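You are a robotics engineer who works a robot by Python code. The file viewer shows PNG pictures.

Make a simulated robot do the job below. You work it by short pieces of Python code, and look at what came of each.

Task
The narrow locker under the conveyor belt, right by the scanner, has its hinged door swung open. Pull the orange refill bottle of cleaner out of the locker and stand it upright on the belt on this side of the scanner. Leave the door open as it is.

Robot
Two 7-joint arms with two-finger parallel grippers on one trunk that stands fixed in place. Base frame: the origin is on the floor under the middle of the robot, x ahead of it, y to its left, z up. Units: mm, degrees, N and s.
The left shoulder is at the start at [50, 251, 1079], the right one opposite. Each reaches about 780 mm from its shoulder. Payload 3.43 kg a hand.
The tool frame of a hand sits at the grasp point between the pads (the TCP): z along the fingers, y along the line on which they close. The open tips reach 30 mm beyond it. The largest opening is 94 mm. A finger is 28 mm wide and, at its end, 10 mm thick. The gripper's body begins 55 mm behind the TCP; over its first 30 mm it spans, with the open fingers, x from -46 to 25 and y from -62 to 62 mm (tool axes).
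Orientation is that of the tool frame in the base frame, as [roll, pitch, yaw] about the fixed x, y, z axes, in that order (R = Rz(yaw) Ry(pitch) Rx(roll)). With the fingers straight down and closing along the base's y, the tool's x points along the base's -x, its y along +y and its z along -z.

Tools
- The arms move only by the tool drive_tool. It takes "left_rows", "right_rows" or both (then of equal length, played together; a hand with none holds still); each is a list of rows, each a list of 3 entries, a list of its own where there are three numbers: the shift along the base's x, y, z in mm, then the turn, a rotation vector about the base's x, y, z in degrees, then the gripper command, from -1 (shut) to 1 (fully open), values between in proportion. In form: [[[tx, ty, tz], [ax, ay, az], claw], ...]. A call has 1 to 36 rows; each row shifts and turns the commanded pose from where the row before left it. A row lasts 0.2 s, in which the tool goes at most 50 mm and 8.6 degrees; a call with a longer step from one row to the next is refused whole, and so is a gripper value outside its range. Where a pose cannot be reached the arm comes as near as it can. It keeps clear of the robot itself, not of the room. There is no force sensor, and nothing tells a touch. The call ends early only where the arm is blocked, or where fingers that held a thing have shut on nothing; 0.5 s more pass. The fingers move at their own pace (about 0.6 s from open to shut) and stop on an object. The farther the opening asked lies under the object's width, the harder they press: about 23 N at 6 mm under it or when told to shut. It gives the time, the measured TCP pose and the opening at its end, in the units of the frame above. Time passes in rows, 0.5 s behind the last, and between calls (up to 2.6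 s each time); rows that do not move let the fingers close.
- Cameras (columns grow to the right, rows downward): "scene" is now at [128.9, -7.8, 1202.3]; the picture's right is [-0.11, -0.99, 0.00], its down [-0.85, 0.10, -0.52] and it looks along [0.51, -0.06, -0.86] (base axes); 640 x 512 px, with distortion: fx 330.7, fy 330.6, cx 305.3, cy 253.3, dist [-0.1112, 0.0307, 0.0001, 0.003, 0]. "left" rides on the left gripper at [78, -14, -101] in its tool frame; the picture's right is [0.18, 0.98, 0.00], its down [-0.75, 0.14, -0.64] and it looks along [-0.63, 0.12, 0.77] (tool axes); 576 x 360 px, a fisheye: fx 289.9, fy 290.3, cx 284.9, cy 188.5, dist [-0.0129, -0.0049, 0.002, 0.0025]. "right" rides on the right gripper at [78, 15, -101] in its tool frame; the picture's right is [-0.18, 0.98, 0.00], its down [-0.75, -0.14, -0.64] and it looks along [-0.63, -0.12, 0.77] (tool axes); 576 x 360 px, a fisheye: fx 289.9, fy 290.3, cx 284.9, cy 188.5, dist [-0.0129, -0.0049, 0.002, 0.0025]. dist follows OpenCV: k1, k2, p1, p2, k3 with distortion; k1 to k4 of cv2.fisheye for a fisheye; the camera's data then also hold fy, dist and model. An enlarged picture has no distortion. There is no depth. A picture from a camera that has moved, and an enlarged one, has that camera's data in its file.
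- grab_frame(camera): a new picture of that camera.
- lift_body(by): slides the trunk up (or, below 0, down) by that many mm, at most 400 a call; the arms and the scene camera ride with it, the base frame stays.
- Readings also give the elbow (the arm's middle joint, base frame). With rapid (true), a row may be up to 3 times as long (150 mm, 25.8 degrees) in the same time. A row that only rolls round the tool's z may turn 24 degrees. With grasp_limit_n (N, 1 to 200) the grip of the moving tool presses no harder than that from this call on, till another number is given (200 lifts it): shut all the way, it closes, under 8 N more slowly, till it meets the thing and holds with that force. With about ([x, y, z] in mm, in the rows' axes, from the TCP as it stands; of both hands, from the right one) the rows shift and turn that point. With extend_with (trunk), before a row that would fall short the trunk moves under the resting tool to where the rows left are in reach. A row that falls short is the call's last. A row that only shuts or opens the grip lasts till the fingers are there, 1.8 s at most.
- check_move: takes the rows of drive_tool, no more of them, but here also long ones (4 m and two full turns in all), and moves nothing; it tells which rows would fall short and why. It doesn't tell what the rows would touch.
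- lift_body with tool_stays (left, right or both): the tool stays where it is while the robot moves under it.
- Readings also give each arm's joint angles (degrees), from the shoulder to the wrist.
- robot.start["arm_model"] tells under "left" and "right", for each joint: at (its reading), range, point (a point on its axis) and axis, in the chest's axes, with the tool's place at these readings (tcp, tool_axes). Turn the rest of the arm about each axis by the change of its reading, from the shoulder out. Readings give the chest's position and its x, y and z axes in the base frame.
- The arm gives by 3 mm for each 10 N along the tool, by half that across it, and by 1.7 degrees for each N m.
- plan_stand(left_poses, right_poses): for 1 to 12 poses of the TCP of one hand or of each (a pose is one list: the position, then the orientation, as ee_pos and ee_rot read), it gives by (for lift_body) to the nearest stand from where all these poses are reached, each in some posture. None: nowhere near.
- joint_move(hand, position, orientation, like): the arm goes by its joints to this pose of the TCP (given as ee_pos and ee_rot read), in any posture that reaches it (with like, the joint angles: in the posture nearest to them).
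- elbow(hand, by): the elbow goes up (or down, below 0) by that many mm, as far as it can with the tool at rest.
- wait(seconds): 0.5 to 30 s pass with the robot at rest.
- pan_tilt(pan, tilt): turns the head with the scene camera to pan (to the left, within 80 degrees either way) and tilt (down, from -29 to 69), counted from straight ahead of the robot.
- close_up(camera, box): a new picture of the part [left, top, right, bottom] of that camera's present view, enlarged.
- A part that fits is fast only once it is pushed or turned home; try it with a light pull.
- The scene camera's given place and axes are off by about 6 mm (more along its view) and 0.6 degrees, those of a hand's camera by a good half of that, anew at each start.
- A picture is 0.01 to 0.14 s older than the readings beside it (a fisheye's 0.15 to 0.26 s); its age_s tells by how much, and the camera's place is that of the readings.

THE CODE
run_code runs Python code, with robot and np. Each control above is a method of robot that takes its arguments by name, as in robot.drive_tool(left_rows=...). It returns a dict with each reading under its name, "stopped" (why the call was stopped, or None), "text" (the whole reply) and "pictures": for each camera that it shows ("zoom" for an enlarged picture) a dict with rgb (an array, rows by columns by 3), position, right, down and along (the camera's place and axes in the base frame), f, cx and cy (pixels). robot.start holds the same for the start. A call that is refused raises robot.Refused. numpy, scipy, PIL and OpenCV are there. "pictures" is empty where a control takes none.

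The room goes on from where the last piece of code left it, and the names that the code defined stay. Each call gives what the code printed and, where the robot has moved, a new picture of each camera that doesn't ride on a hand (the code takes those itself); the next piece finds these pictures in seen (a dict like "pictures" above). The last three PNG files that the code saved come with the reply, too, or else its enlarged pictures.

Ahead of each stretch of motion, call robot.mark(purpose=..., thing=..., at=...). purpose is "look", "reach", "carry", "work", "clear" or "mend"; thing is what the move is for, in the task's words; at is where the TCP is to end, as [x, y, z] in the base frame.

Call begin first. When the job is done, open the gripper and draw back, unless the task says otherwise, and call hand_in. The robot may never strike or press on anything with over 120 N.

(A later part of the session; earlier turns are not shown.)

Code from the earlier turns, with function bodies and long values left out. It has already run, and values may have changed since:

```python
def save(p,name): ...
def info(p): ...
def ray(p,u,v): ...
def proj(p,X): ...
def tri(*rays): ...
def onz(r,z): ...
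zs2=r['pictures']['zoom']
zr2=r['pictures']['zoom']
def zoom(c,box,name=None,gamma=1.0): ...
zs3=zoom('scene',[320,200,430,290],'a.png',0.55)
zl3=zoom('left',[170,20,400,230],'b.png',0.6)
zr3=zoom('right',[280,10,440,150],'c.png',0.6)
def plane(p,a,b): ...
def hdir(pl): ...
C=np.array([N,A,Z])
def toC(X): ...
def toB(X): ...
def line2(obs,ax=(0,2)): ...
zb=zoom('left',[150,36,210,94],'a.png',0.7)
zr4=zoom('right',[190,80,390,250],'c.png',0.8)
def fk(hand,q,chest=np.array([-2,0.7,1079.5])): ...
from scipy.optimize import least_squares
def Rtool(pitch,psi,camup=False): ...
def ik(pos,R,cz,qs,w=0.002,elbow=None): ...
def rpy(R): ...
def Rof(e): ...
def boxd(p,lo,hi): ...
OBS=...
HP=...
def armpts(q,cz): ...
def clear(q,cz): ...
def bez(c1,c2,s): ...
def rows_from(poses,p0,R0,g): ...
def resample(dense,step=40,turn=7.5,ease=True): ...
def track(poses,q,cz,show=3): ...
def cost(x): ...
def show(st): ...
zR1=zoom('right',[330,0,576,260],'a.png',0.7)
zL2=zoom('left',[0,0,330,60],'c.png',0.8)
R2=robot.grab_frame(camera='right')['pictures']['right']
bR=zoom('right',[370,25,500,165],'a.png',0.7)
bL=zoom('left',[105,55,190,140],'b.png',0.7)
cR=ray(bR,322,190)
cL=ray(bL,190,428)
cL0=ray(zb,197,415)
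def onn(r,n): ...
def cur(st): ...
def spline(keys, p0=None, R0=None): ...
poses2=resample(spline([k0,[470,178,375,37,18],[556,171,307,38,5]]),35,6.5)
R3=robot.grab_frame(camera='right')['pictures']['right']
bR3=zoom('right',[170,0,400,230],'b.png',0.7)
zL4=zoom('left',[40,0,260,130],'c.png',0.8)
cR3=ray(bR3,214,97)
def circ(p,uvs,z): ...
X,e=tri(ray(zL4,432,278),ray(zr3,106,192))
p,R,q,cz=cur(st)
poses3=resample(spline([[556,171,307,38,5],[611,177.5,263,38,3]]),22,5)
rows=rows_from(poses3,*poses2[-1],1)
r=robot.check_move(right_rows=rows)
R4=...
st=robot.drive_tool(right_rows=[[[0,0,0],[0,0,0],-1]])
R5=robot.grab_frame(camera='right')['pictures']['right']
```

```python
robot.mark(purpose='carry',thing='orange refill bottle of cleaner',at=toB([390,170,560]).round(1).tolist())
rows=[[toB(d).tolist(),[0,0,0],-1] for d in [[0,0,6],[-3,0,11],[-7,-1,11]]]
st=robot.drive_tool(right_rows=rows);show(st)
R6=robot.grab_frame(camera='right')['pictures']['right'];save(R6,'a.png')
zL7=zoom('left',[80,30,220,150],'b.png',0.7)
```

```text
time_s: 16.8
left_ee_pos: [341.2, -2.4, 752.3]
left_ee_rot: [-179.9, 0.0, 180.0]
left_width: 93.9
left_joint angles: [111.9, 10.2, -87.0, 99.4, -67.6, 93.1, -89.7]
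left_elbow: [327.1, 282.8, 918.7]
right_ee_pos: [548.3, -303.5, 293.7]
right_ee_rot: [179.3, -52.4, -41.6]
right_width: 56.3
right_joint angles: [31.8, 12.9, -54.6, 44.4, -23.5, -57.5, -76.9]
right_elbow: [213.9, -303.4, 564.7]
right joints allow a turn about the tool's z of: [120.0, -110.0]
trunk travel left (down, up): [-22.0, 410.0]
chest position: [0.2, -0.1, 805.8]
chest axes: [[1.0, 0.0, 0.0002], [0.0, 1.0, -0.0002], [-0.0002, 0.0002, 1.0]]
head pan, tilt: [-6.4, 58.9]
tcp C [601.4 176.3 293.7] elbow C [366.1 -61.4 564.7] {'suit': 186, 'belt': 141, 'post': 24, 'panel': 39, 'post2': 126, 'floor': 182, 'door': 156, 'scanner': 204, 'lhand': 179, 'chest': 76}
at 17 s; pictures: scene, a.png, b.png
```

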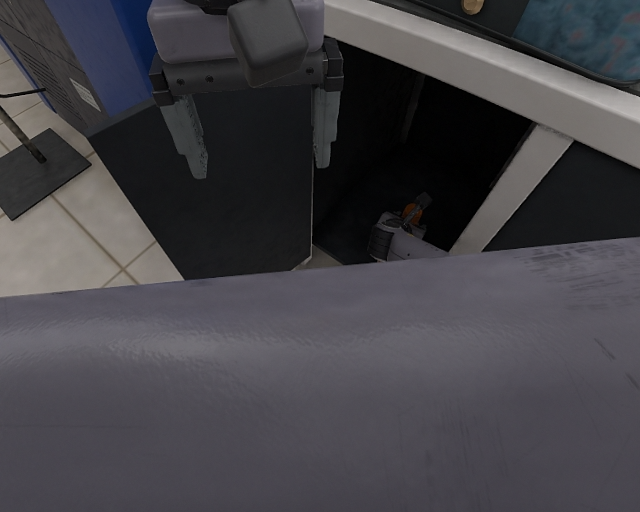

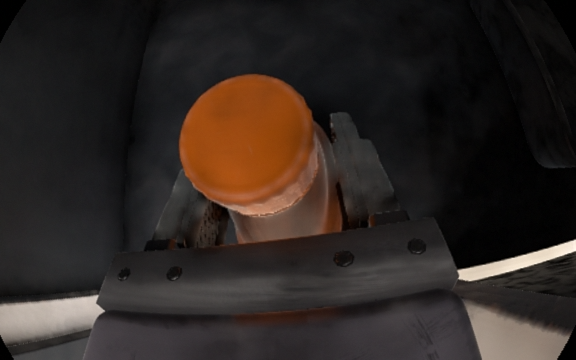

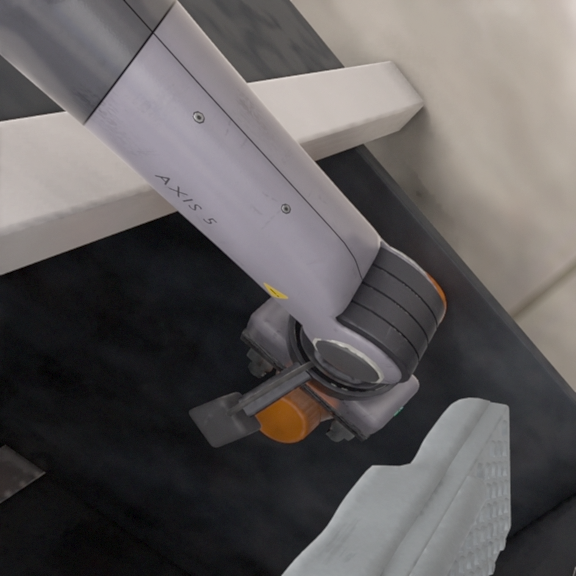

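```python
cap6=[(180,145),(197,98),(250,74),(295,90),(315,135),(295,180),(240,205),(197,190)]
for z in [345,349,353,357]:print(z,circ(R6,cap6,z))
cap5=[(113,108),(135,45),(200,2),(270,8),(298,55),(270,120),(190,163),(135,150)]
for z in [345,349,353]:print(z,circ(R5,cap5,z))
print('base front now',toC(onz(ray(zL7,441,287),95)),'before',toC(onz(ray(bL,462,188),95)))
print('cap now',toC(onz(ray(zL7,283,421),350)),'before',toC(onz(cL,350)))
bR6=zoom('right',[140,50,420,270],'a.png',0.7)
bL7=zoom('left',[110,55,195,140],'b.png',0.7)
bS7=zoom('scene',[360,180,470,270],'c.png',0.7)
```

```text
345 (array([603.3, 181.8,  20.1]), np.float64(0.6))
349 (array([601.5, 180.7,  19. ]), np.float64(0.6))
353 (array([599.7, 179.5,  17.9]), np.float64(0.5))
357 (array([597.9, 178.4,  16.8]), np.float64(0.5))
345 (array([618.4, 186.2,  20.9]), np.float64(0.5))
349 (array([615. , 184.1,  19. ]), np.float64(0.4))
353 (array([611.6, 182.1,  17.1]), np.float64(0.3))
base front now [559.6 183.5  95. ] before [569.7 174.2  95. ]
cap now [602.6 178.9 350. ] before [613.3 174.2 350. ]
at 17 s; pictures: a.png, b.png, c.png
```

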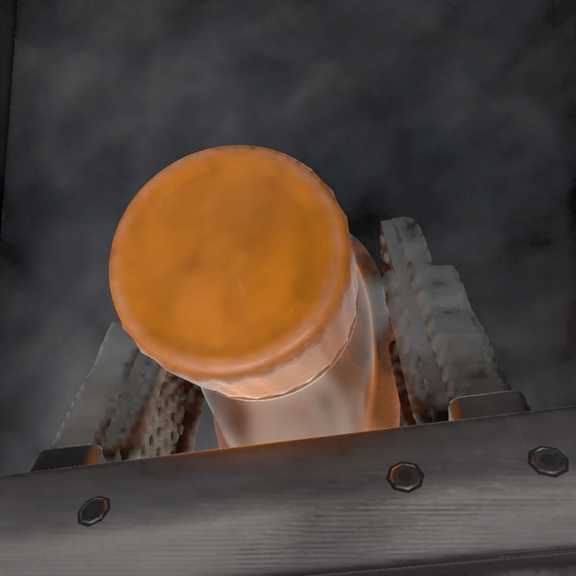

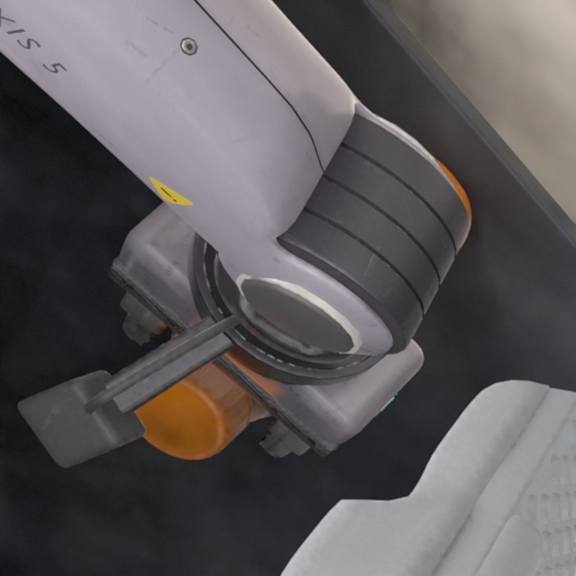

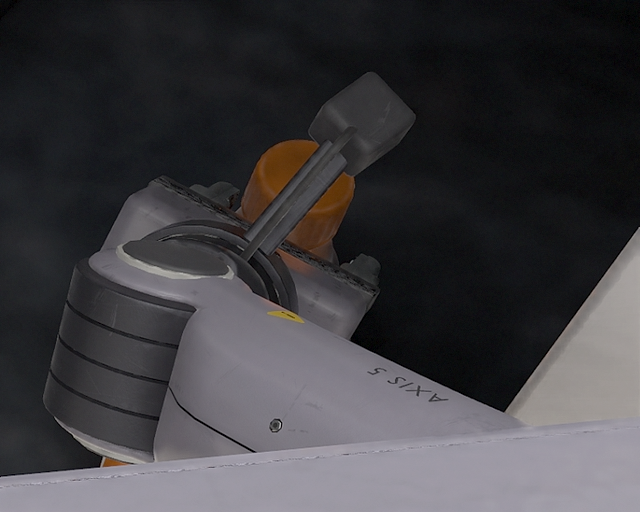

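```python
top6=[(109,270),(122,215),(165,165),(235,145),(300,165),(340,215),(350,265),(330,325),(280,365),(220,380),(165,365),(122,320)]
top3=[(116,120),(140,58),(220,16),(285,38),(310,90),(280,155),(205,186),(140,168)]
for z in [345,349,353]:print(z,circ(bR6,top6,z),circ(bR3,top3,z))
bot3=[(178,250),(205,265),(240,269),(280,256),(310,228),(328,195)]
bot6=[(200,387),(230,398),(262,400),(300,390),(335,360),(355,310)]
for z in [316,320,324,328]:print(z,circ(bR6,bot6,z),circ(bR3,bot3,z))
# pad outline in the tool frame (open hand, inner faces at y=+-47)
def to_tool(pic,uv,y):
    o,d=ray(pic,*uv);Rm=np.array([pic['right'],pic['down'],pic['along']])
    Ct=np.array([[-0.184,0.983,0.0],[-0.752,-0.141,-0.643],[-0.632,-0.118,0.766]])
    dt=Ct.T@(Rm@d);ot=np.array([78,15,-101.]);return (ot+dt*(y-ot[1])/dt[1]).round(1)
for uv in [(88,380),(126,460),(110,510),(60,435),(10,540),(90,575)]:print(uv,to_tool(bR3,uv,-47))
```

```text
345 (array([603.2, 181.8,  19.9]), np.float64(0.6)) (array([618. , 178.8,  18.6]), np.float64(0.4))
349 (array([601.4, 180.7,  18.8]), np.float64(0.6)) (array([613.7, 177.7,  17.7]), np.float64(0.4))
353 (array([599.6, 179.5,  17.7]), np.float64(0.6)) (array([609.6, 176.5,  16.8]), np.float64(0.4))
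316 (array([605. , 183.5,  21.7]), np.float64(0.2)) (array([622.2, 179.8,  21. ]), np.float64(0.4))
320 (array([603.8, 182.6,  20.9]), np.float64(0.1)) (array([618.9, 178.9,  20.3]), np.float64(0.4))
324 (array([602.3, 181.7,  20. ]), np.float64(0.1)) (array([615.5, 177.9,  19.5]), np.float64(0.3))
328 (array([601. , 180.9,  19.2]), np.float64(0.2)) (array([612.3, 177.1,  18.8]), np.float64(0.3))
(88, 380) [ 15.9 -47.   23.8]
(126, 460) [-10.  -47.   24.1]
(110, 510) [-10.6 -47.    4.5]
(60, 435) [ 15.7 -47.    0.7]
(10, 540) [ 14.7 -47.  -29.9]
(90, 575) [-11.5 -47.  -16. ]
at 17 s; pictures: none, as the robot has not moved
```

```python
for uv in [(457,317),(456,412)]:print(uv,to_tool(bR3,uv,47))
p,R,q,cz=cur(st)
tgt=np.array([592.5,177.5,348.5])
robot.mark(purpose='mend',thing='orange refill bottle of cleaner',at=toB(tgt).round(1).tolist())
d=tgt-(C@p+[0,0,-4])
rows=[[[0,0,-4],[0,0,0],-1],[[0,0,0],[0,0,0],-1],[[0,0,0],[0,0,0],0.6]]+[[toB(d*w).tolist(),[0,0,0],0.6] for w in [.15,.35,.35,.15]]
st=robot.drive_tool(right_rows=rows);show(st)
R7=robot.grab_frame(camera='right')['pictures']['right'];save(R7,'a.png')
bR7=zoom('right',[140,50,420,270],'b.png',0.7)
bL8=zoom('left',[100,50,195,145],'c.png',0.7)
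```

```text
(457, 317) [ 6.9 47.  41.6]
(456, 412) [-23.8  47.   42.5]
time_s: 19.1
left_ee_pos: [341.3, -2.5, 752.2]
left_ee_rot: [-179.9, 0.0, 180.0]
left_width: 93.9
left_joint angles: [111.9, 10.2, -87.0, 99.4, -67.5, 93.1, -89.7]
left_elbow: [327.1, 282.8, 918.7]
right_ee_pos: [543.0, -296.2, 347.3]
right_ee_rot: [180.0, -52.0, -42.4]
right_width: 75.3
right_joint angles: [29.4, 19.4, -52.3, 64.4, -18.9, -68.9, -84.7]
right_elbow: [201.1, -333.1, 563.7]
right joints allow a turn about the tool's z of: [100.0, -130.0]
trunk travel left (down, up): [-22.0, 410.0]
chest position: [0.3, -0.2, 805.8]
chest axes: [[1.0, 0.0, 0.0], [0.0, 1.0, 0.0], [0.0, 0.0, 1.0]]
head pan, tilt: [-6.4, 58.9]
tcp C [592.5 177.6 347.3] elbow C [378.2 -91.4 563.7] {'suit': 184, 'belt': 132, 'post': 22, 'panel': 35, 'post2': 124, 'floor': 237, 'door': 152, 'scanner': 202, 'lhand': 197, 'chest': 92}
at 19 s; pictures: scene, a.png, b.png, c.png
```

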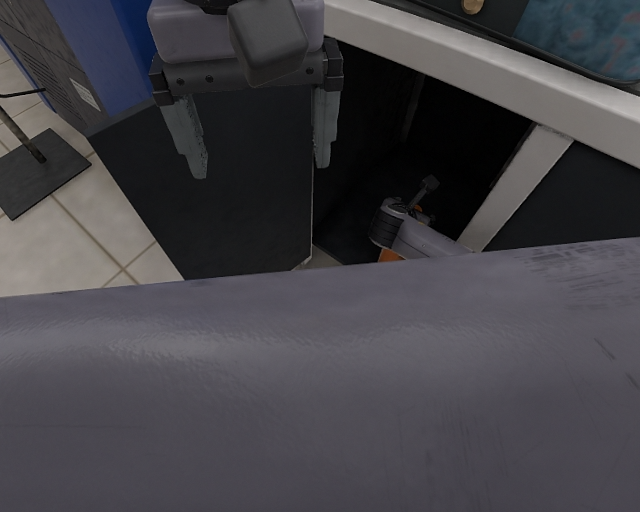

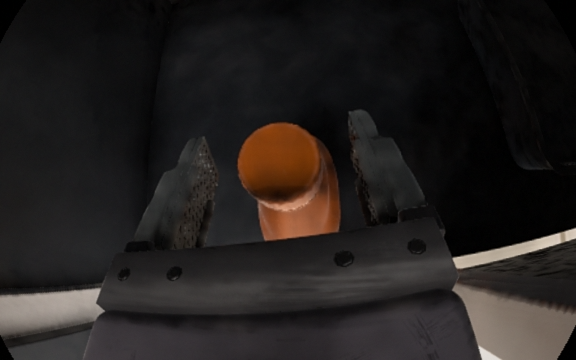

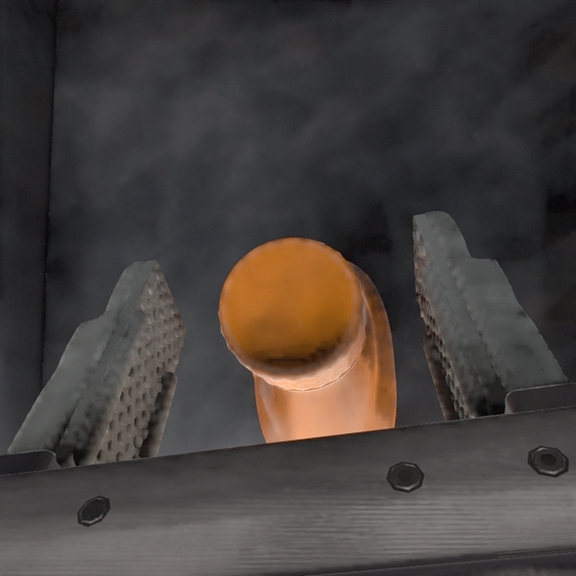

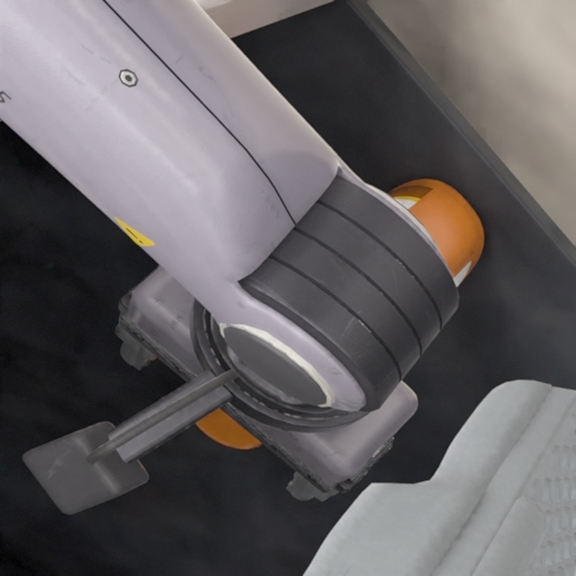

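```python
top7=[(219,310),(232,270),(260,245),(295,238),(335,252),(358,290),(345,340),(315,365),(280,372),(245,360)]
for z in [345,349,353]:print(z,circ(bR7,top7,z))
c,_=circ(bR7,top7,349)
if abs(c[0]-600.5)<5 and abs(c[1]-2.7-178)<3.5:
    st=robot.drive_tool(right_rows=[[[0,0,0],[0,0,0],-1]]);print(st['right_width'],toC(st['right_ee_pos']),st['right_ee_rot']);stG=st
    bR8=zoom('right',[140,50,420,270],'a.png',0.7)
    bL9=zoom('left',[100,50,195,145],None,0.7)
    if st['right_width']<42:
        robot.mark(purpose='carry',thing='orange refill bottle of cleaner',at=toB([390,170,600]).round(1).tolist())
        st=robot.drive_tool(right_rows=[[[0,0,dz],[0,0,0],-1] for dz in [3,6,6]]);show(st)
        bR9=zoom('right',[140,50,420,270],'b.png',0.7)
        bL10=zoom('left',[100,50,195,145],'c.png',0.7)
```

```text
345 (array([603.7, 181. ,  18.7]), np.float64(0.3))
349 (array([602.4, 180.5,  18.1]), np.float64(0.3))
353 (array([601.1, 179.8,  17.5]), np.float64(0.3))
38.4 [592.8 177.6 347.3] [180.0, -52.0, -42.5]
time_s: 22.1
left_ee_pos: [341.7, -2.7, 752.0]
left_ee_rot: [-179.9, -0.1, 180.0]
left_width: 93.9
left_joint angles: [111.9, 10.2, -87.0, 99.4, -67.5, 93.1, -89.7]
left_elbow: [327.1, 282.8, 918.7]
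right_ee_pos: [543.7, -294.1, 361.9]
right_ee_rot: [179.7, -51.9, -42.3]
right_width: 38.4
right_joint angles: [29.5, 20.5, -51.7, 68.1, -17.7, -71.5, -86.6]
right_elbow: [202.6, -343.4, 565.2]
right joints allow a turn about the tool's z of: [100.0, -130.0]
trunk travel left (down, up): [-22.0, 410.0]
chest position: [0.8, -0.5, 805.8]
chest axes: [[1.0, 0.0, -0.0009], [0.0, 1.0, 0.0005], [0.0009, -0.0005, 1.0]]
head pan, tilt: [-6.4, 58.9]
tcp C [591.5 179.6 361.9] elbow C [386.6 -97.5 565.2] {'suit': 182, 'belt': 129, 'post': 21, 'panel': 34, 'post2': 123, 'floor': 252, 'door': 151, 'scanner': 201, 'lhand': 199, 'chest': 95}
at 22 s; pictures: scene, a.png, b.png, c.png
```

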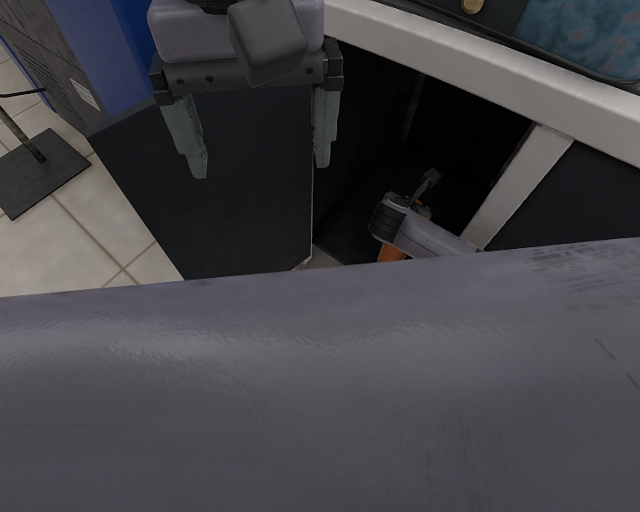

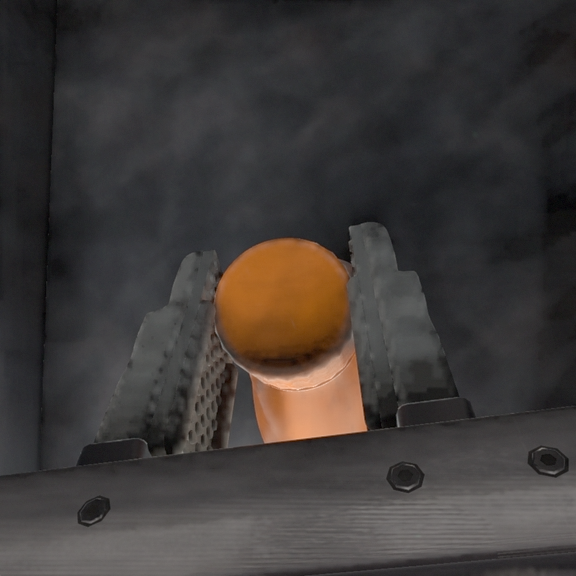

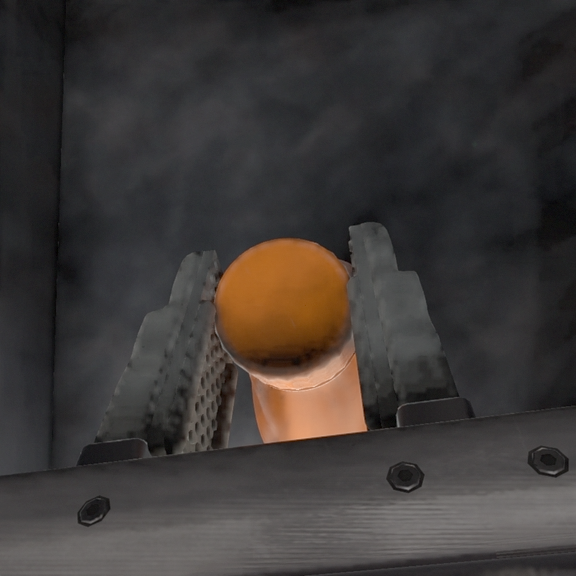

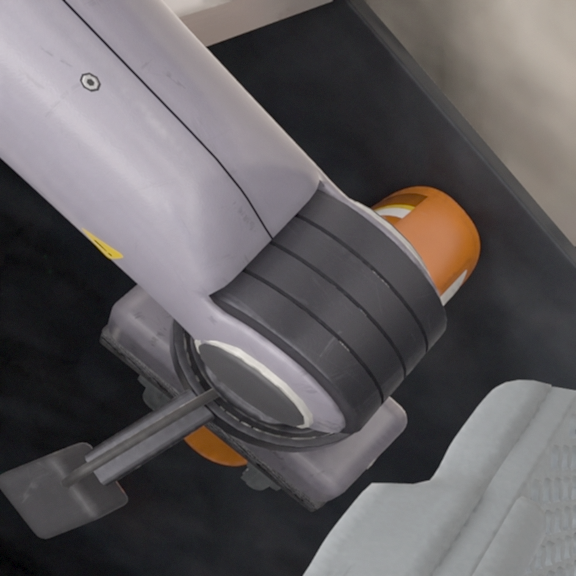

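```python
p,R,q,cz=cur(st)
poses4=resample(spline([list(toC(p))+[38,3],[520,181,378,38,9],[445,180,415,38,27],[388,176,470,38,50]]),26,5.5)
track(poses4,q,cz,2)
rows=rows_from(poses4,p,R,-1)
r=robot.check_move(right_rows=rows);print(r['text'],len(rows))
if r['text'].startswith('every'):
    robot.mark(purpose='carry',thing='orange refill bottle of cleaner',at=poses4[-1][0].round(1).tolist())
    st=robot.drive_tool(right_rows=rows);show(st)
    bR10=zoom('right',[140,50,420,270],'a.png',0.7)
    zL11=zoom('left',[0,0,400,100],'b.png',0.8)
```

```text
0 [ 29.  21. -52.  70. -18. -73. -87.] 0.0 [580.  179.9 363.6] el [ 379.  -101.2  562.3] post 28
2 [ 25.  22. -54.  81. -20. -78. -87.] 0.0 [533.4 180.9 374. ] el [ 370.8 -119.6  554.5] post 48
4 [ 21.  25. -58.  94. -21. -81. -91.] 0.0 [485.2 180.8 391.9] el [ 368.6 -143.6  552.1] post 50
6 [ 19.  30. -61. 105. -20. -80. -96.] 0.0 [446.5 180.  414. ] el [ 375.4 -167.4  557.7] post 60
8 [  19.   35.  -64.  115.  -18.  -77. -101.] 0.0 [415.4 178.6 439.1] el [ 386.8 -186.4  568.4] panel 58
10 [  20.   40.  -65.  123.  -15.  -74. -107.] 0.0 [392.7 176.5 463.8] el [ 400.8 -201.3  582.8] panel 44
11 [  21.   41.  -66.  124.  -13.  -73. -108.] 0.0 [388. 176. 470.] el [ 404.6 -204.5  587. ] panel 40
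every row is in reach 12
time_s: 24.9
left_ee_pos: [341.6, -2.6, 752.0]
left_ee_rot: [-179.9, 0.0, 180.0]
left_width: 93.9
left_joint angles: [111.9, 10.2, -87.0, 99.4, -67.6, 93.1, -89.7]
left_elbow: [327.1, 282.8, 918.7]
right_ee_pos: [396.0, -152.4, 471.0]
right_ee_rot: [179.8, -51.8, 5.3]
right_width: 38.4
right_joint angles: [20.2, 41.2, -65.6, 125.0, -13.3, -73.1, -108.9]
right_elbow: [138.3, -433.1, 589.2]
right joints allow a turn about the tool's z of: [80.0, -130.0]
trunk travel left (down, up): [-22.0, 410.0]
chest position: [0.7, -0.3, 805.7]
chest axes: [[1.0, 0.0, -0.0007], [0.0, 1.0, 0.0003], [0.0007, -0.0003, 1.0]]
head pan, tilt: [-6.4, 58.9]
tcp C [386.9 174.3 471. ] elbow C [ 405.1 -206.3  589.2] {'suit': 154, 'belt': 97, 'post': 85, 'panel': 41, 'post2': 178, 'floor': 370, 'door': 151, 'scanner': 206, 'lhand': 107, 'chest': 13}
at 25 s; pictures: scene, a.png, b.png
```

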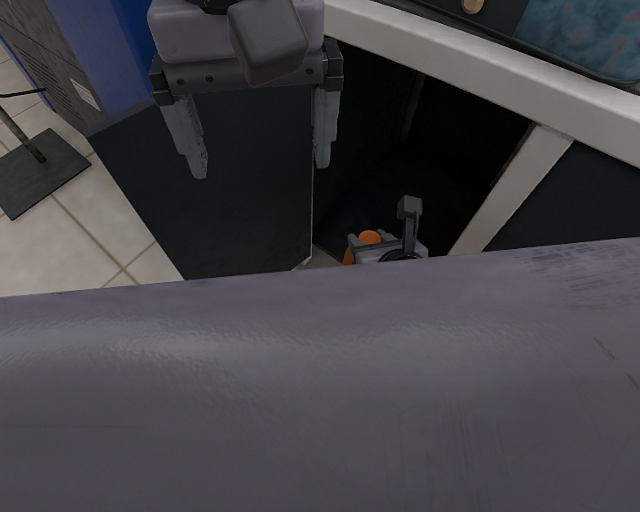

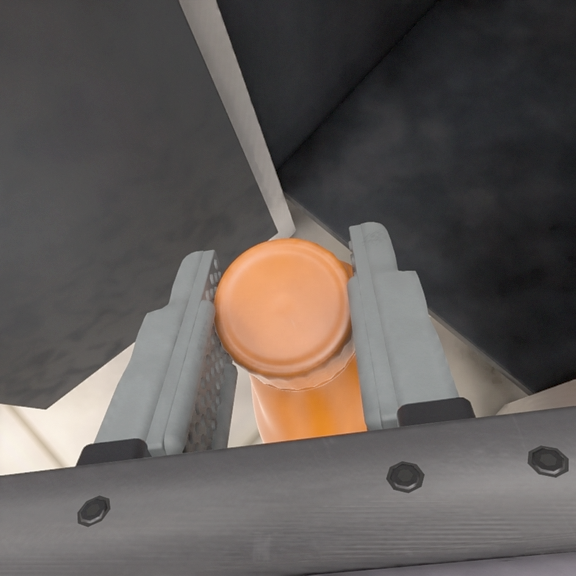

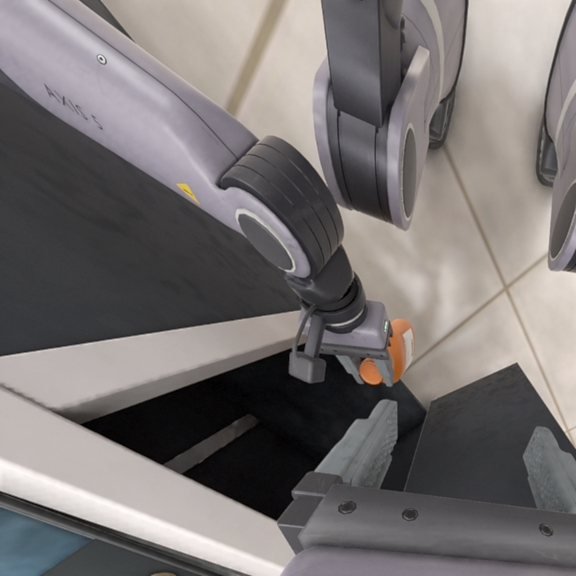

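```python
stOut=st
bL11=zoom('left',[175,15,265,105],'a.png',0.8)
p,R,q,cz=cur(st)
robot.mark(purpose='carry',thing='orange refill bottle of cleaner',at=(p+[0,0,400]).round(1).tolist())
st=robot.elbow(hand='right',by=-25);print(toC(st['right_elbow']),st['right_width'],toC(st['right_ee_pos']))
if toC(st['right_elbow'])[0]<390 and st['right_width']>37:
    st=robot.lift_body(by=400);show(st)
    bR11=zoom('right',[140,50,420,270],'b.png',0.7)
    zL12=zoom('left',[0,0,400,100],'c.png',0.8)
```

```text
[ 364.6 -218.4  563. ] 38.4 [388.8 175.8 469.7]
time_s: 31.6
left_ee_pos: [341.6, -3.5, 1149.6]
left_ee_rot: [-179.9, 0.0, 180.0]
left_width: 93.9
left_joint angles: [112.0, 10.2, -87.1, 99.4, -67.5, 93.0, -89.6]
left_elbow: [326.7, 284.5, 1317.3]
right_ee_pos: [396.9, -152.7, 871.0]
right_ee_rot: [-179.8, -51.9, 4.8]
right_width: 38.4
right_joint angles: [8.8, 36.0, -52.9, 124.7, -15.5, -70.0, -119.1]
right_elbow: [99.6, -411.2, 963.1]
trunk travel left (down, up): [-422.0, 10.0]
chest position: [-0.3, -1.4, 1205.9]
chest axes: [[1.0, 0.0, -0.0007], [0.0, 1.0, 0.0003], [0.0007, -0.0003, 1.0]]
head pan, tilt: [-6.4, 58.9]
tcp C [387.7 174.7 871. ] elbow C [ 362.3 -218.4  963.1] {'suit': 54, 'belt': 86, 'post': 157, 'panel': 171, 'post2': 230, 'floor': 764, 'door': 212, 'scanner': 206, 'lhand': 108, 'chest': 13}
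at 32 s; pictures: scene, a.png, b.png, c.png
```

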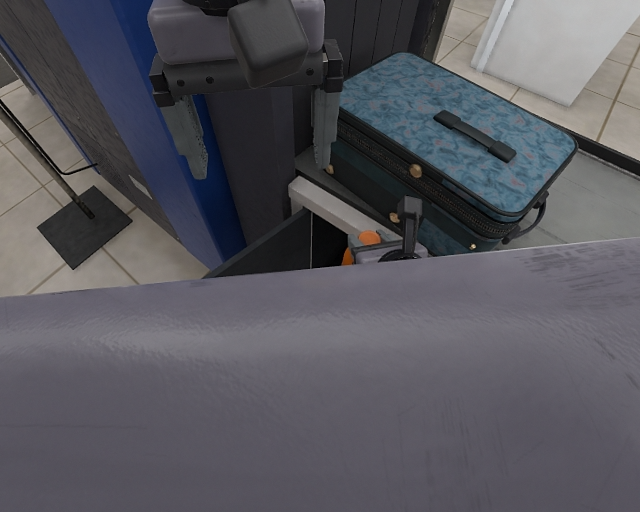

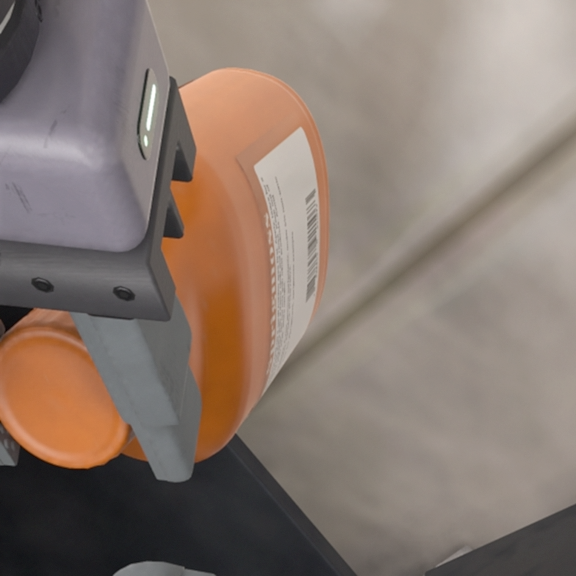

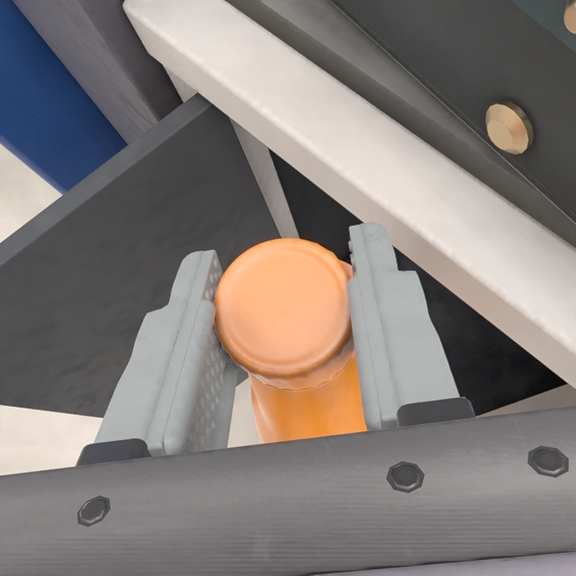

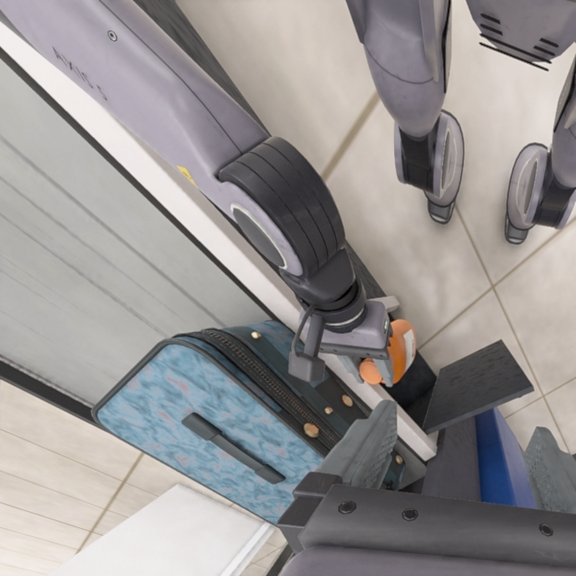

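```python
def ray_in(pic,uv,pos,rot):
    o,d=ray(pic,*uv);Rh=Rof(rot);R0=Rtool(38,0,True)
    M=C@R0@Rh.T
    return M@(o-np.array(pos)),M@d
h10=([543.7,-294.1,361.9],[179.7,-51.9,-42.3]);h11=(stOut['right_ee_pos'],stOut['right_ee_rot'])
print('label corner',tri(ray_in(bL10,(467,270),*h10),ray_in(bL11,(301,127),*h11)))
print('cap',onz(ray_in(bL11,(62,398),*h11),3))
for z in [-240,-260,-280]:
    print(z,[onz(ray_in(bL11,uv,*h11),z)[:2] for uv in [(232,68),(280,80),(310,120),(328,200),(322,300)]],[onz(ray_in(bL10,uv,*h10),z)[:2] for uv in [(420,186),(457,203),(479,240)]])
print('belt edge',line2([(zr4,(220,97)),(zR1,(170,200)),(bR11,(400,102)),(zL12,(130,208))]))
print('rail inner top',line2([(zr2,(400,351)),(zR1,(367,296)),(bR11,(400,122))]))
print('rail outer bottom',line2([(zr3,(100,327)),(zR1,(254,410)),(bR11,(290,165))]))
print('stud2',toC(tri(ray(zR1,303,148),ray(bR11,506,130))[0]),'stud4',toC(tri(ray(zL12,256,335),ray(zr4,439,275))[0]))
print('suit top near edge',line2([(zL12,(260,415)),(zr4,(520,445)),(zs2,(250,173))]))
for uv in [(165,340),(94,412),(200,332),(245,325),(280,322)]:print(uv,toC(onz(ray(zL12,*uv),940)),toC(onz(ray(zL12,*uv),760)))
print('far belt',line2([(zr2,(154,467)),(zL12,(45,380))]))
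Sup=seen['scene']
zS5=zoom('scene',[400,80,640,280],'a.png',0.8)
```

```text
label corner (array([ -28. ,   24.7, -208.1]), [0.0, 0.0])
cap [ 8.9 -1.7  3. ]
-240 [array([-40.2,  -7.2]), array([-38.1,  11.1]), array([-25.7,  21.9]), array([ 1.8, 27.4]), array([40.1, 22.7])] [array([-28.9, -23. ]), array([-38.8,  -3.6]), array([-32. ,  18.1])]
-260 [array([-37.6, -12.1]), array([-35.4,   6.8]), array([-22.7,  17.9]), array([ 5.7, 23.6]), array([45.3, 18.8])] [array([-18.9, -24. ]), array([-29.1,  -4.1]), array([-22.2,  18.3])]
-280 [array([-35.1, -17. ]), array([-32.8,   2.5]), array([-19.7,  14. ]), array([ 9.6, 19.9]), array([50.4, 14.9])] [array([ -9., -25.]), array([-19.4,  -4.5]), array([-12.3,  18.4])]
belt edge (array([544.3, 745.1]), [5.5, 6.4, 10.9, -22.0])
rail inner top (array([530.1, 737.7]), [-2.4, -1.0, 3.2])
rail outer bottom (array([482.8, 700.6]), [-1.6, -0.6, 2.1])
stud2 [534.8 197.  770. ] stud4 [514.7  36.1 846.5]
suit top near edge (array([507.8, 963.9]), [-10.9, 4.2, 7.1])
(165, 340) [541.1   6.4 940. ] [739.7 -90.6 760. ]
(94, 412) [758.1 -22.8 940. ] [1082.3 -137.   760. ]
(200, 332) [494.3  27.8 940. ] [665.8 -57.  760. ]
(245, 325) [440.5  55.5 940. ] [581.  -13.3 760. ]
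(280, 322) [402.4  77.6 940. ] [520.7  21.7 760. ]
far belt (array([ 441.1, 1112.5]), [-0.0, 0.0])
at 32 s; pictures: a.png
```

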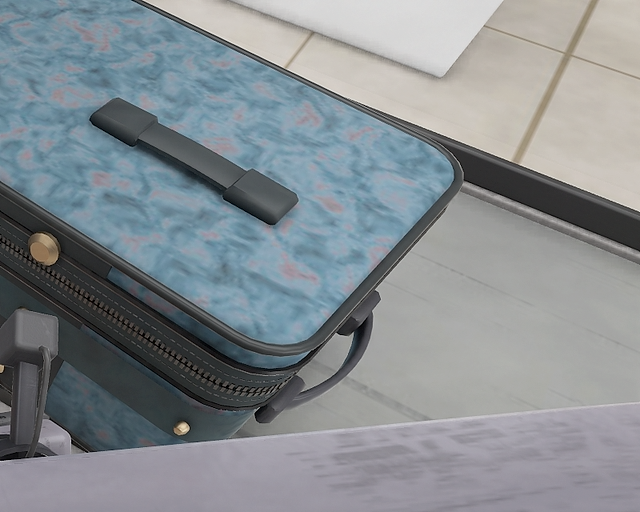

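```python
OBS['suit']=([505,-5,740],[820,420,985]);OBS['suith']=([560,-60,740],[820,0,985]);OBS['belt']=([482,-2000,700],[1100,405,748])
p,R,q,cz=cur(st)
BP=np.array([[9+dn,0,dz] for dn in [-20,20] for dz in [-212,-130]])
def bottle_clear(pp,RR):
    M=RR@Rtool(38,0,True).T@C.T
    X=pp+BP@M.T;Xc=X@C.T
    return {k:(boxd(Xc,*OBS[k])-33).min() for k in ['suit','suith','belt']}
def evalpath(keys,step=28,turn=5.5,show_=2):
    poses=resample(spline(keys),step,turn);qq=q.copy()
    for i,(pp,RR) in enumerate(poses):
        qq,e=ik(pp,RR,cz,qq,0.02);d=clear(qq,cz);d.pop('chest');k=min(d,key=d.get);b=bottle_clear(pp,RR);kb=min(b,key=b.get)
        if i%show_==0 or i==len(poses)-1:print(i,qq.round(0),round(e,1),toC(pp),'el',toC(fk('right',qq,np.array([-2,.7,cz]))[2][3]),k,round(d[k]),'bottle',kb,round(b[kb]))
    return poses
k0=list(toC(p))+[38,50]
for keys in [[k0,[408,135,950,38,62],[430,40,1015,38,80],[478,-80,1030,38,88],[560,-180,1030,38,78],[640,-220,1012,38,62]],
             [k0,[408,150,950,38,65],[428,60,1010,38,88],[470,-70,1028,38,100],[555,-175,1028,38,94],[640,-220,1012,38,85]]]:
    poses5=evalpath(keys)
    print(robot.check_move(right_rows=rows_from(poses5+[(poses5[-1][0]-[0,0,35],poses5[-1][1])],p,R,-1))['text'])
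```

```text
0 [  10.   38.  -52.  127.  -13.  -70. -121.] 0.0 [390.4 171.2 882.5] el [ 370.5 -223.2  966.8] suit 50 bottle belt 41
2 [  12.   48.  -48.  136.   -0.  -68. -125.] 0.0 [401.7 150.8 927.3] el [ 402.8 -250.2 1004. ] suit 38 bottle belt 32
4 [  13.   66.  -42.  143.   15.  -58. -127.] 0.0 [413.1 117.3 968.8] el [ 432.  -297.3 1078.1] suit 27 bottle belt 25
6 [  23.   91.  -50.  144.   27.  -31. -126.] 12.3 [ 421.9   74.2 1001.1] el [ 434.8 -340.  1200.7] suit 11 bottle belt 34
8 [  23.  112.  -55.  144.   26.   -7. -125.] 4.6 [ 434.7   24.2 1018.3] el [ 393.3 -360.  1298.1] suit 8 bottle suit 33
10 [  24.  124.  -63.  139.   23.   13. -127.] 0.0 [ 453.   -26.7 1026.4] el [ 356.4 -360.7 1348.1] suit 16 bottle suit 17
12 [  24.  129.  -69.  131.   20.   29. -128.] 0.0 [ 475.9  -76.2 1030. ] el [ 339.6 -357.2 1368.1] suith 31 bottle suit 18
14 [  24.  130.  -74.  123.   20.   38. -129.] 0.0 [ 505.2 -122.4 1030. ] el [ 334.1 -358.4 1370.7] suith 51 bottle suith 29
16 [  25.  129.  -78.  114.   21.   44. -128.] 0.0 [ 540.9 -163.7 1030. ] el [ 335.7 -361.1 1366. ] suith 89 bottle belt 37
18 [  24.  126.  -79.  104.   24.   45. -125.] 0.0 [ 584.6 -196.1 1027.2] el [ 346.  -363.3 1354.2] suith 98 bottle belt 34
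20 [  24.  122.  -79.   97.   27.   41. -122.] 0.0 [ 629.1 -216.5 1015.2] el [ 360.5 -365.4 1336.1] suith 105 bottle belt 22
21 [  24.  121.  -78.   96.   28.   40. -121.] 0.0 [ 640. -220. 1012.] el [ 364.2 -365.6 1331.4] suith 107 bottle belt 19
right hand would fall short: row 6, 7, 8, 9 (row 6: joint 4 at its end (1 is at the shoulder); short by 20.0 mm and 3.0 degrees; another posture of the arm reaches the last pose; with extend_with the robot looks for a place from which the rows are in reach)
0 [  10.   38.  -52.  127.  -12.  -70. -121.] 0.0 [390.5 173.5 882.7] el [ 371.1 -221.5  966.6] suit 50 bottle belt 41
2 [  14.   48.  -48.  135.    2.  -67. -127.] 0.0 [402.2 160.6 929.2] el [ 407.  -243.6 1004.6] suit 37 bottle belt 32
4 [  17.   64.  -44.  140.   20.  -55. -132.] 0.0 [413.  134.9 968.2] el [ 436.7 -285.3 1072.3] suit 28 bottle belt 27
6 [  18.   85.  -42.  142.   36.  -33. -140.] 0.0 [420.5  95.8 995.8] el [ 439.9 -331.3 1173.2] suit 23 bottle belt 34
8 [   5.  111.  -37.  141.   49.   -3. -149.] 0.0 [ 431.5   46.3 1013.2] el [ 417.8 -335.1 1301.9] suit 16 bottle belt 40
10 [   1.  127.  -45.  136.   41.   23. -145.] 0.0 [ 445.6   -4.8 1022.6] el [ 394.3 -305.8 1375.6] suit 9 bottle suit 26
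12 [   0.  133.  -54.  129.   35.   39. -145.] 0.0 [ 463.4  -55.3 1027.7] el [ 382.5 -294.7 1396.9] suit 29 bottle suit 18
14 [  -0.  133.  -61.  120.   32.   50. -146.] 0.0 [ 488.9 -102.6 1028. ] el [ 380.8 -295.8 1397.6] suith 29 bottle belt 35
16 [  -1.  131.  -65.  111.   31.   57. -145.] 0.0 [ 522.3 -144.8 1028. ] el [ 385.9 -300.4 1389.1] suith 58 bottle belt 35
18 [  -2.  128.  -67.   99.   31.   63. -141.] 0.0 [ 562.5 -180.5 1027.7] el [ 396.3 -306.2 1373.2] suith 92 bottle belt 35
20 [  -4.  122.  -65.   87.   31.   67. -137.] 0.0 [ 608.3 -207.3 1019.7] el [ 411.4 -313.1 1346.7] suith 117 bottle belt 27
22 [  -7.  117.  -62.   78.   31.   68. -132.] 0.0 [ 640. -220. 1012.] el [ 421.6 -317.2 1325.2] suith 124 bottle belt 19
every row is in reach
at 32 s; pictures: scene
```

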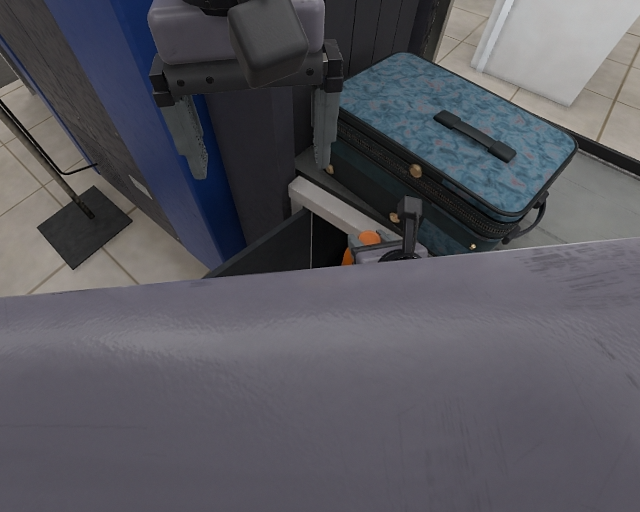

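```python
HP[:4,1]=[32,-32,32,-32]
keys=[k0,[403,155,950,38,67],[420,65,1018,38,92],[455,-68,1042,38,103],[545,-175,1036,38,92],[640,-205,1008,38,76]]
poses5=evalpath(keys)
print(robot.check_move(right_rows=rows_from(poses5+[(poses5[-1][0]-[0,0,35],poses5[-1][1])],p,R,-1))['text'])
print(proj(zL12,toB([642,-196,745])),proj(zL12,toB([642,-196,990])),proj(Sup,toB([642,-196,745])))
```

```text
0 [  10.   38.  -52.  127.  -12.  -70. -121.] 0.0 [389.9 174.1 882.9] el [ 371.7 -221.5  967. ] suit 70 bottle belt 42
2 [  15.   48.  -49.  135.    3.  -66. -128.] 0.0 [398.7 163.6 929.5] el [ 408.8 -242.5 1005.8] suit 63 bottle belt 37
4 [  19.   62.  -45.  140.   21.  -55. -134.] 0.0 [406.5 143.5 967.1] el [ 437.5 -277.  1065.2] suit 58 bottle belt 34
6 [  21.   80.  -43.  142.   39.  -37. -144.] 0.0 [412.4 109.7 996. ] el [ 444.1 -320.6 1150.6] suit 41 bottle belt 42
8 [   7.  105.  -34.  141.   72.  -10. -172.] 0.0 [ 420.5   62.8 1018.7] el [ 424.  -340.3 1273.9] suit 37 bottle suit 51
10 [  -7.  133.  -38.  138.   54.   26. -155.] 0.0 [ 431.3   11.8 1032. ] el [ 399.1 -272.4 1397.9] suit 48 bottle suit 39
12 [  -7.  140.  -49.  133.   44.   43. -153.] 0.0 [ 444.7  -39.5 1040.4] el [ 383.2 -256.9 1421.2] suit 43 bottle suit 34
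14 [  -7.  140.  -58.  125.   39.   53. -153.] 0.0 [ 465.4  -88.9 1041.8] el [ 381.2 -258.7 1421.9] suit 69 bottle suit 39
16 [  -7.  138.  -65.  117.   38.   60. -152.] 0.0 [ 496.2 -132.9 1040.1] el [ 386.1 -267.5 1412.9] suith 68 bottle belt 47
18 [  -7.  134.  -68.  107.   39.   64. -149.] 0.0 [ 535.5 -169.2 1036.9] el [ 395.3 -277.8 1397.9] suith 87 bottle belt 44
20 [  -9.  129.  -67.   97.   42.   65. -144.] 0.0 [ 583.  -192.2 1027.7] el [ 408.7 -287.6 1376.1] suith 104 bottle belt 35
22 [ -12.  124.  -64.   89.   45.   62. -139.] 0.0 [ 628.7 -203.8 1012.1] el [ 421.9 -295.6 1351.5] suith 107 bottle belt 19
23 [ -12.  122.  -62.   87.   46.   61. -137.] 0.0 [ 640. -205. 1008.] el [ 425.  -297.1 1345.4] suith 107 bottle belt 15
every row is in reach
[110.07 237.88] [-300.12  184.45] [582.91 297.66]
at 32 s; pictures: scene
```

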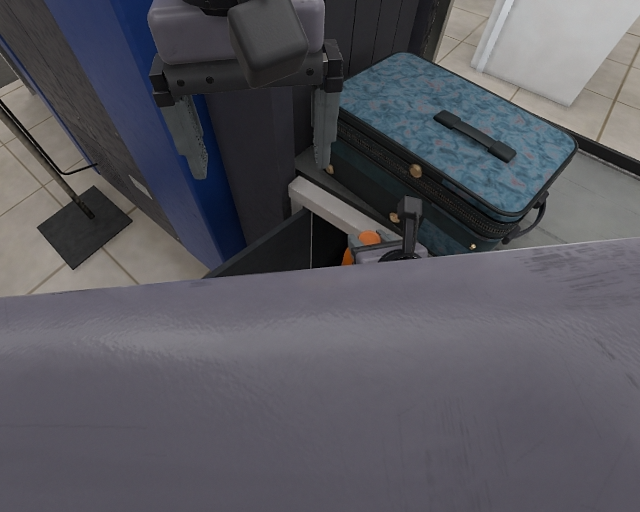

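```python
poses5=resample(spline(keys),21,4.5)
rows=rows_from(poses5,p,R,-1)
r=robot.check_move(right_rows=rows);print(r['text'],len(rows))
if r['text'].startswith('every'):
    robot.mark(purpose='carry',thing='orange refill bottle of cleaner',at=toB([640,-205,984]).round(1).tolist())
    st=robot.drive_tool(right_rows=rows);show(st)
    bR12=zoom('right',[140,50,420,270],'a.png',0.9)
    zL13=zoom('left',[0,0,300,40],'b.png',0.9)
    R12=robot.grab_frame(camera='right')['pictures']['right'];save(R12,'c.png')
```

```text
every row is in reach 30
time_s: 39.0
left_ee_pos: [341.6, -3.5, 1150.7]
left_ee_rot: [180.0, 0.0, 180.0]
left_width: 93.9
left_joint angles: [111.9, 10.2, -87.1, 99.5, -67.6, 92.9, -89.6]
left_elbow: [325.6, 284.3, 1318.7]
right_ee_pos: [305.9, -600.7, 1007.6]
right_ee_rot: [180.0, -52.3, 30.7]
right_width: 38.4
right_joint angles: [3.1, 118.7, -66.7, 87.5, 32.8, 55.3, -129.5]
right_elbow: [50.8, -522.7, 1332.8]
right joints allow a turn about the tool's z of: [320.0, -90.0]
trunk travel left (down, up): [-422.0, 10.0]
chest position: [0.9, -1.6, 1206.4]
chest axes: [[1.0, 0.0, -0.0005], [0.0, 1.0, 0.001], [0.0005, -0.001, 1.0]]
head pan, tilt: [-6.4, 58.9]
tcp C [ 642.1 -205.1 1007.6] elbow C [ 407.3 -331.6 1332.8] {'suit': 162, 'belt': 231, 'post': 347, 'panel': 264, 'post2': 601, 'floor': 927, 'door': 638, 'scanner': 607, 'suith': 108, 'lhand': 311, 'chest': 185}
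at 39 s; pictures: scene, a.png, b.png, c.png
```

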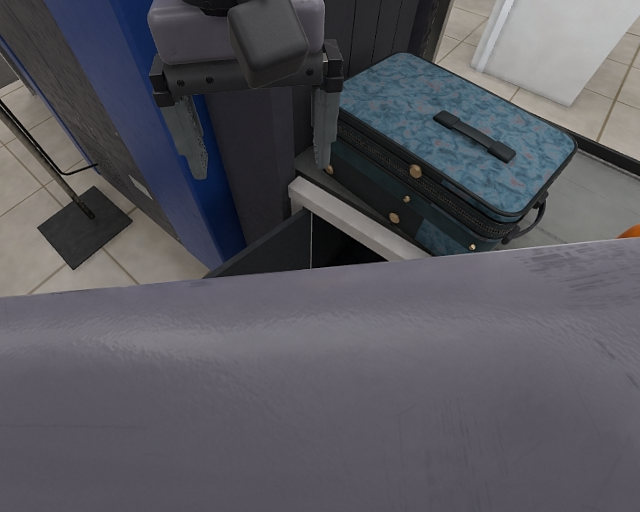

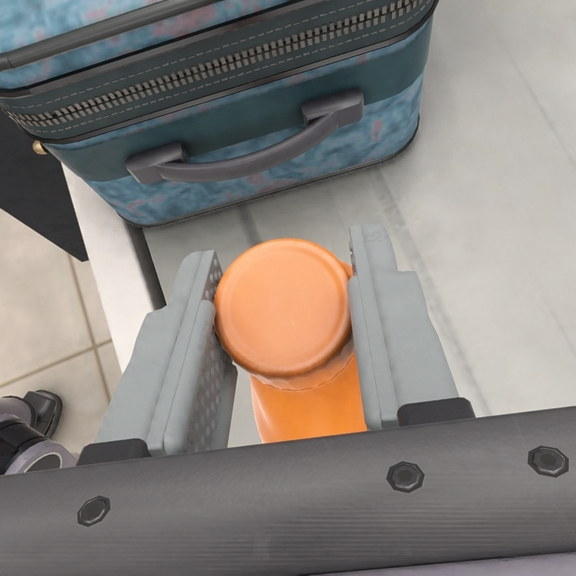

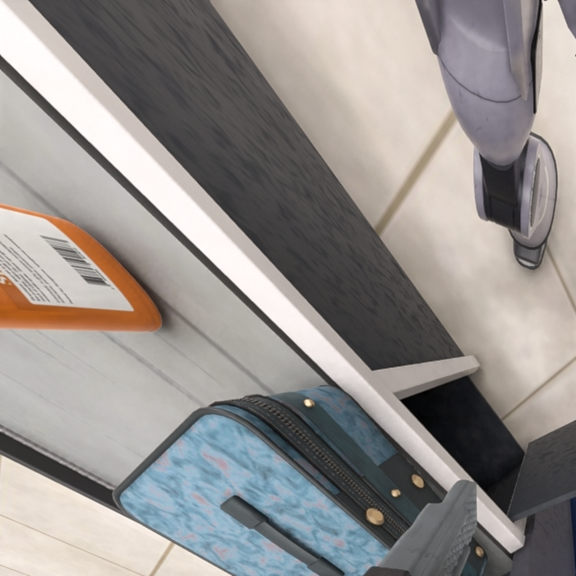

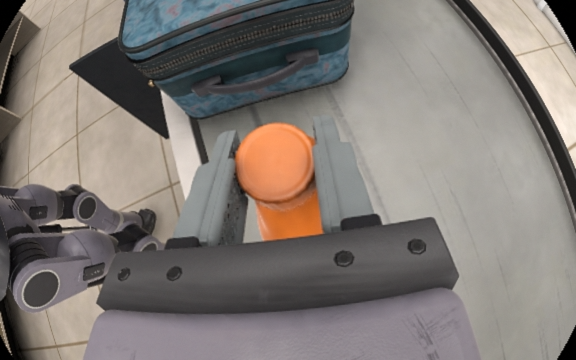

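```python
print('belt edge',line2([(zr4,(220,97)),(zR1,(170,200)),(bR12,(155,268)),(zL13,(160,222))]))
print('streak',line2([(zr4,(100,202)),(bR12,(250,225)),(zL13,(230,357)),(zL2,(90,327))]),line2([(zr4,(100,202)),(bR12,(250,225))]),line2([(zL13,(230,357)),(bR12,(250,225))]))
print('streak2',line2([(zr4,(80,360)),(bR12,(385,200)),(zL13,(130,358))]))
h13=(st['right_ee_pos'],st['right_ee_rot'])
print('label corner',tri(ray_in(bL10,(467,270),*h10),ray_in(bL11,(301,127),*h11),ray_in(zL13,(46,220),*h13)))
for uv in [(70,220),(100,243),(125,270),(150,298),(162,320)]:
    o,d=ray_in(zL13,uv,*h13)
    print(uv,[onz((o,d),z)[:2] for z in [-230,-240,-250]])
```

```text
belt edge (array([534.2, 747.7]), [-3.2, 3.6, 3.1, -2.1])
streak (array([622.1, 753.5]), [-1.8, 0.4, 1.8, -0.3]) (array([622. , 757.3]), [-0.0, -0.0]) (array([621.6, 751.4]), [0.0, 0.0])
streak2 (array([729.1, 765.9]), [2.7, -0.5, -2.2])
label corner (array([ -26.5,   25. , -215.4]), [2.0, 1.8, 2.7])
(70, 220) [array([-27.1,  38. ]), array([-33.2,  27.7]), array([-39.4,  17.5])]
(100, 243) [array([-6.2, 46.4]), array([-11.9,  36.3]), array([-17.6,  26.2])]
(125, 270) [array([16.2, 45.2]), array([11. , 35.2]), array([ 5.7, 25.1])]
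(150, 298) [array([41.2, 42.9]), array([36.5, 32.7]), array([31.8, 22.6])]
(162, 320) [array([59.1, 31.3]), array([54.7, 20.9]), array([50.4, 10.5])]
at 39 s; pictures: none, as the robot has not moved
```

```python
st=robot.drive_tool(right_rows=[[[0,0,-dz],[0,0,0],-1] for dz in [4,5,3,2]]);show(st)
bR13=zoom('right',[140,50,420,270],'a.png',0.9)
zL14=zoom('left',[0,0,300,40],'b.png',0.9)
def base_edge(pic):
    im=np.asarray(pic['rgb']).astype(float);m=(im[...,0]-im[...,2])/(im.sum(-1)+20)>0.15
    m[:, 260:]=False;m[:150]=False;m[360:]=False
    vv,uu=np.nonzero(m);k=np.argmax(uu+0.0*vv);sel=uu>=uu.max()-1
    return uu.max(),vv[sel].mean()
def zshift(pa,pb):
    Xa=onz(ray(pa,*base_edge(pa)),765);o,d=ray(pb,*base_edge(pb));t=np.linalg.norm((Xa-o)[:2])/np.linalg.norm(d[:2]);return (o+t*d)[2]-765
print(base_edge(zL13),base_edge(zL14),zshift(zL13,zL14))
```

```text
time_s: 40.0
left_ee_pos: [340.9, -3.8, 1151.6]
left_ee_rot: [-179.9, 0.0, 180.0]
left_width: 93.9
left_joint angles: [112.0, 10.2, -87.1, 99.5, -67.5, 93.0, -89.6]
left_elbow: [325.1, 285.3, 1320.3]
right_ee_pos: [303.9, -600.0, 996.5]
right_ee_rot: [179.9, -52.3, 30.8]
right_width: 38.4
right_joint angles: [1.6, 117.3, -66.5, 86.8, 33.9, 55.1, -131.2]
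right_elbow: [56.2, -524.9, 1328.5]
right joints allow a turn about the tool's z of: [320.0, -90.0]
trunk travel left (down, up): [-422.0, 10.0]
chest position: [-0.2, -0.5, 1207.2]
chest axes: [[1.0, 0.0, -0.0001], [0.0, 1.0, 0.0002], [0.0001, -0.0002, 1.0]]
head pan, tilt: [-6.4, 58.9]
tcp C [ 640.2 -206.   996.5] elbow C [ 412.6 -329.3 1328.5] {'suit': 163, 'belt': 220, 'post': 339, 'panel': 253, 'post2': 597, 'floor': 917, 'door': 635, 'scanner': 608, 'suith': 108, 'lhand': 312, 'chest': 187}
(np.int64(161), np.float64(319.375)) (np.int64(170), np.float64(320.1333333333333)) -10.168031200582618
at 40 s; pictures: scene, a.png, b.png
```

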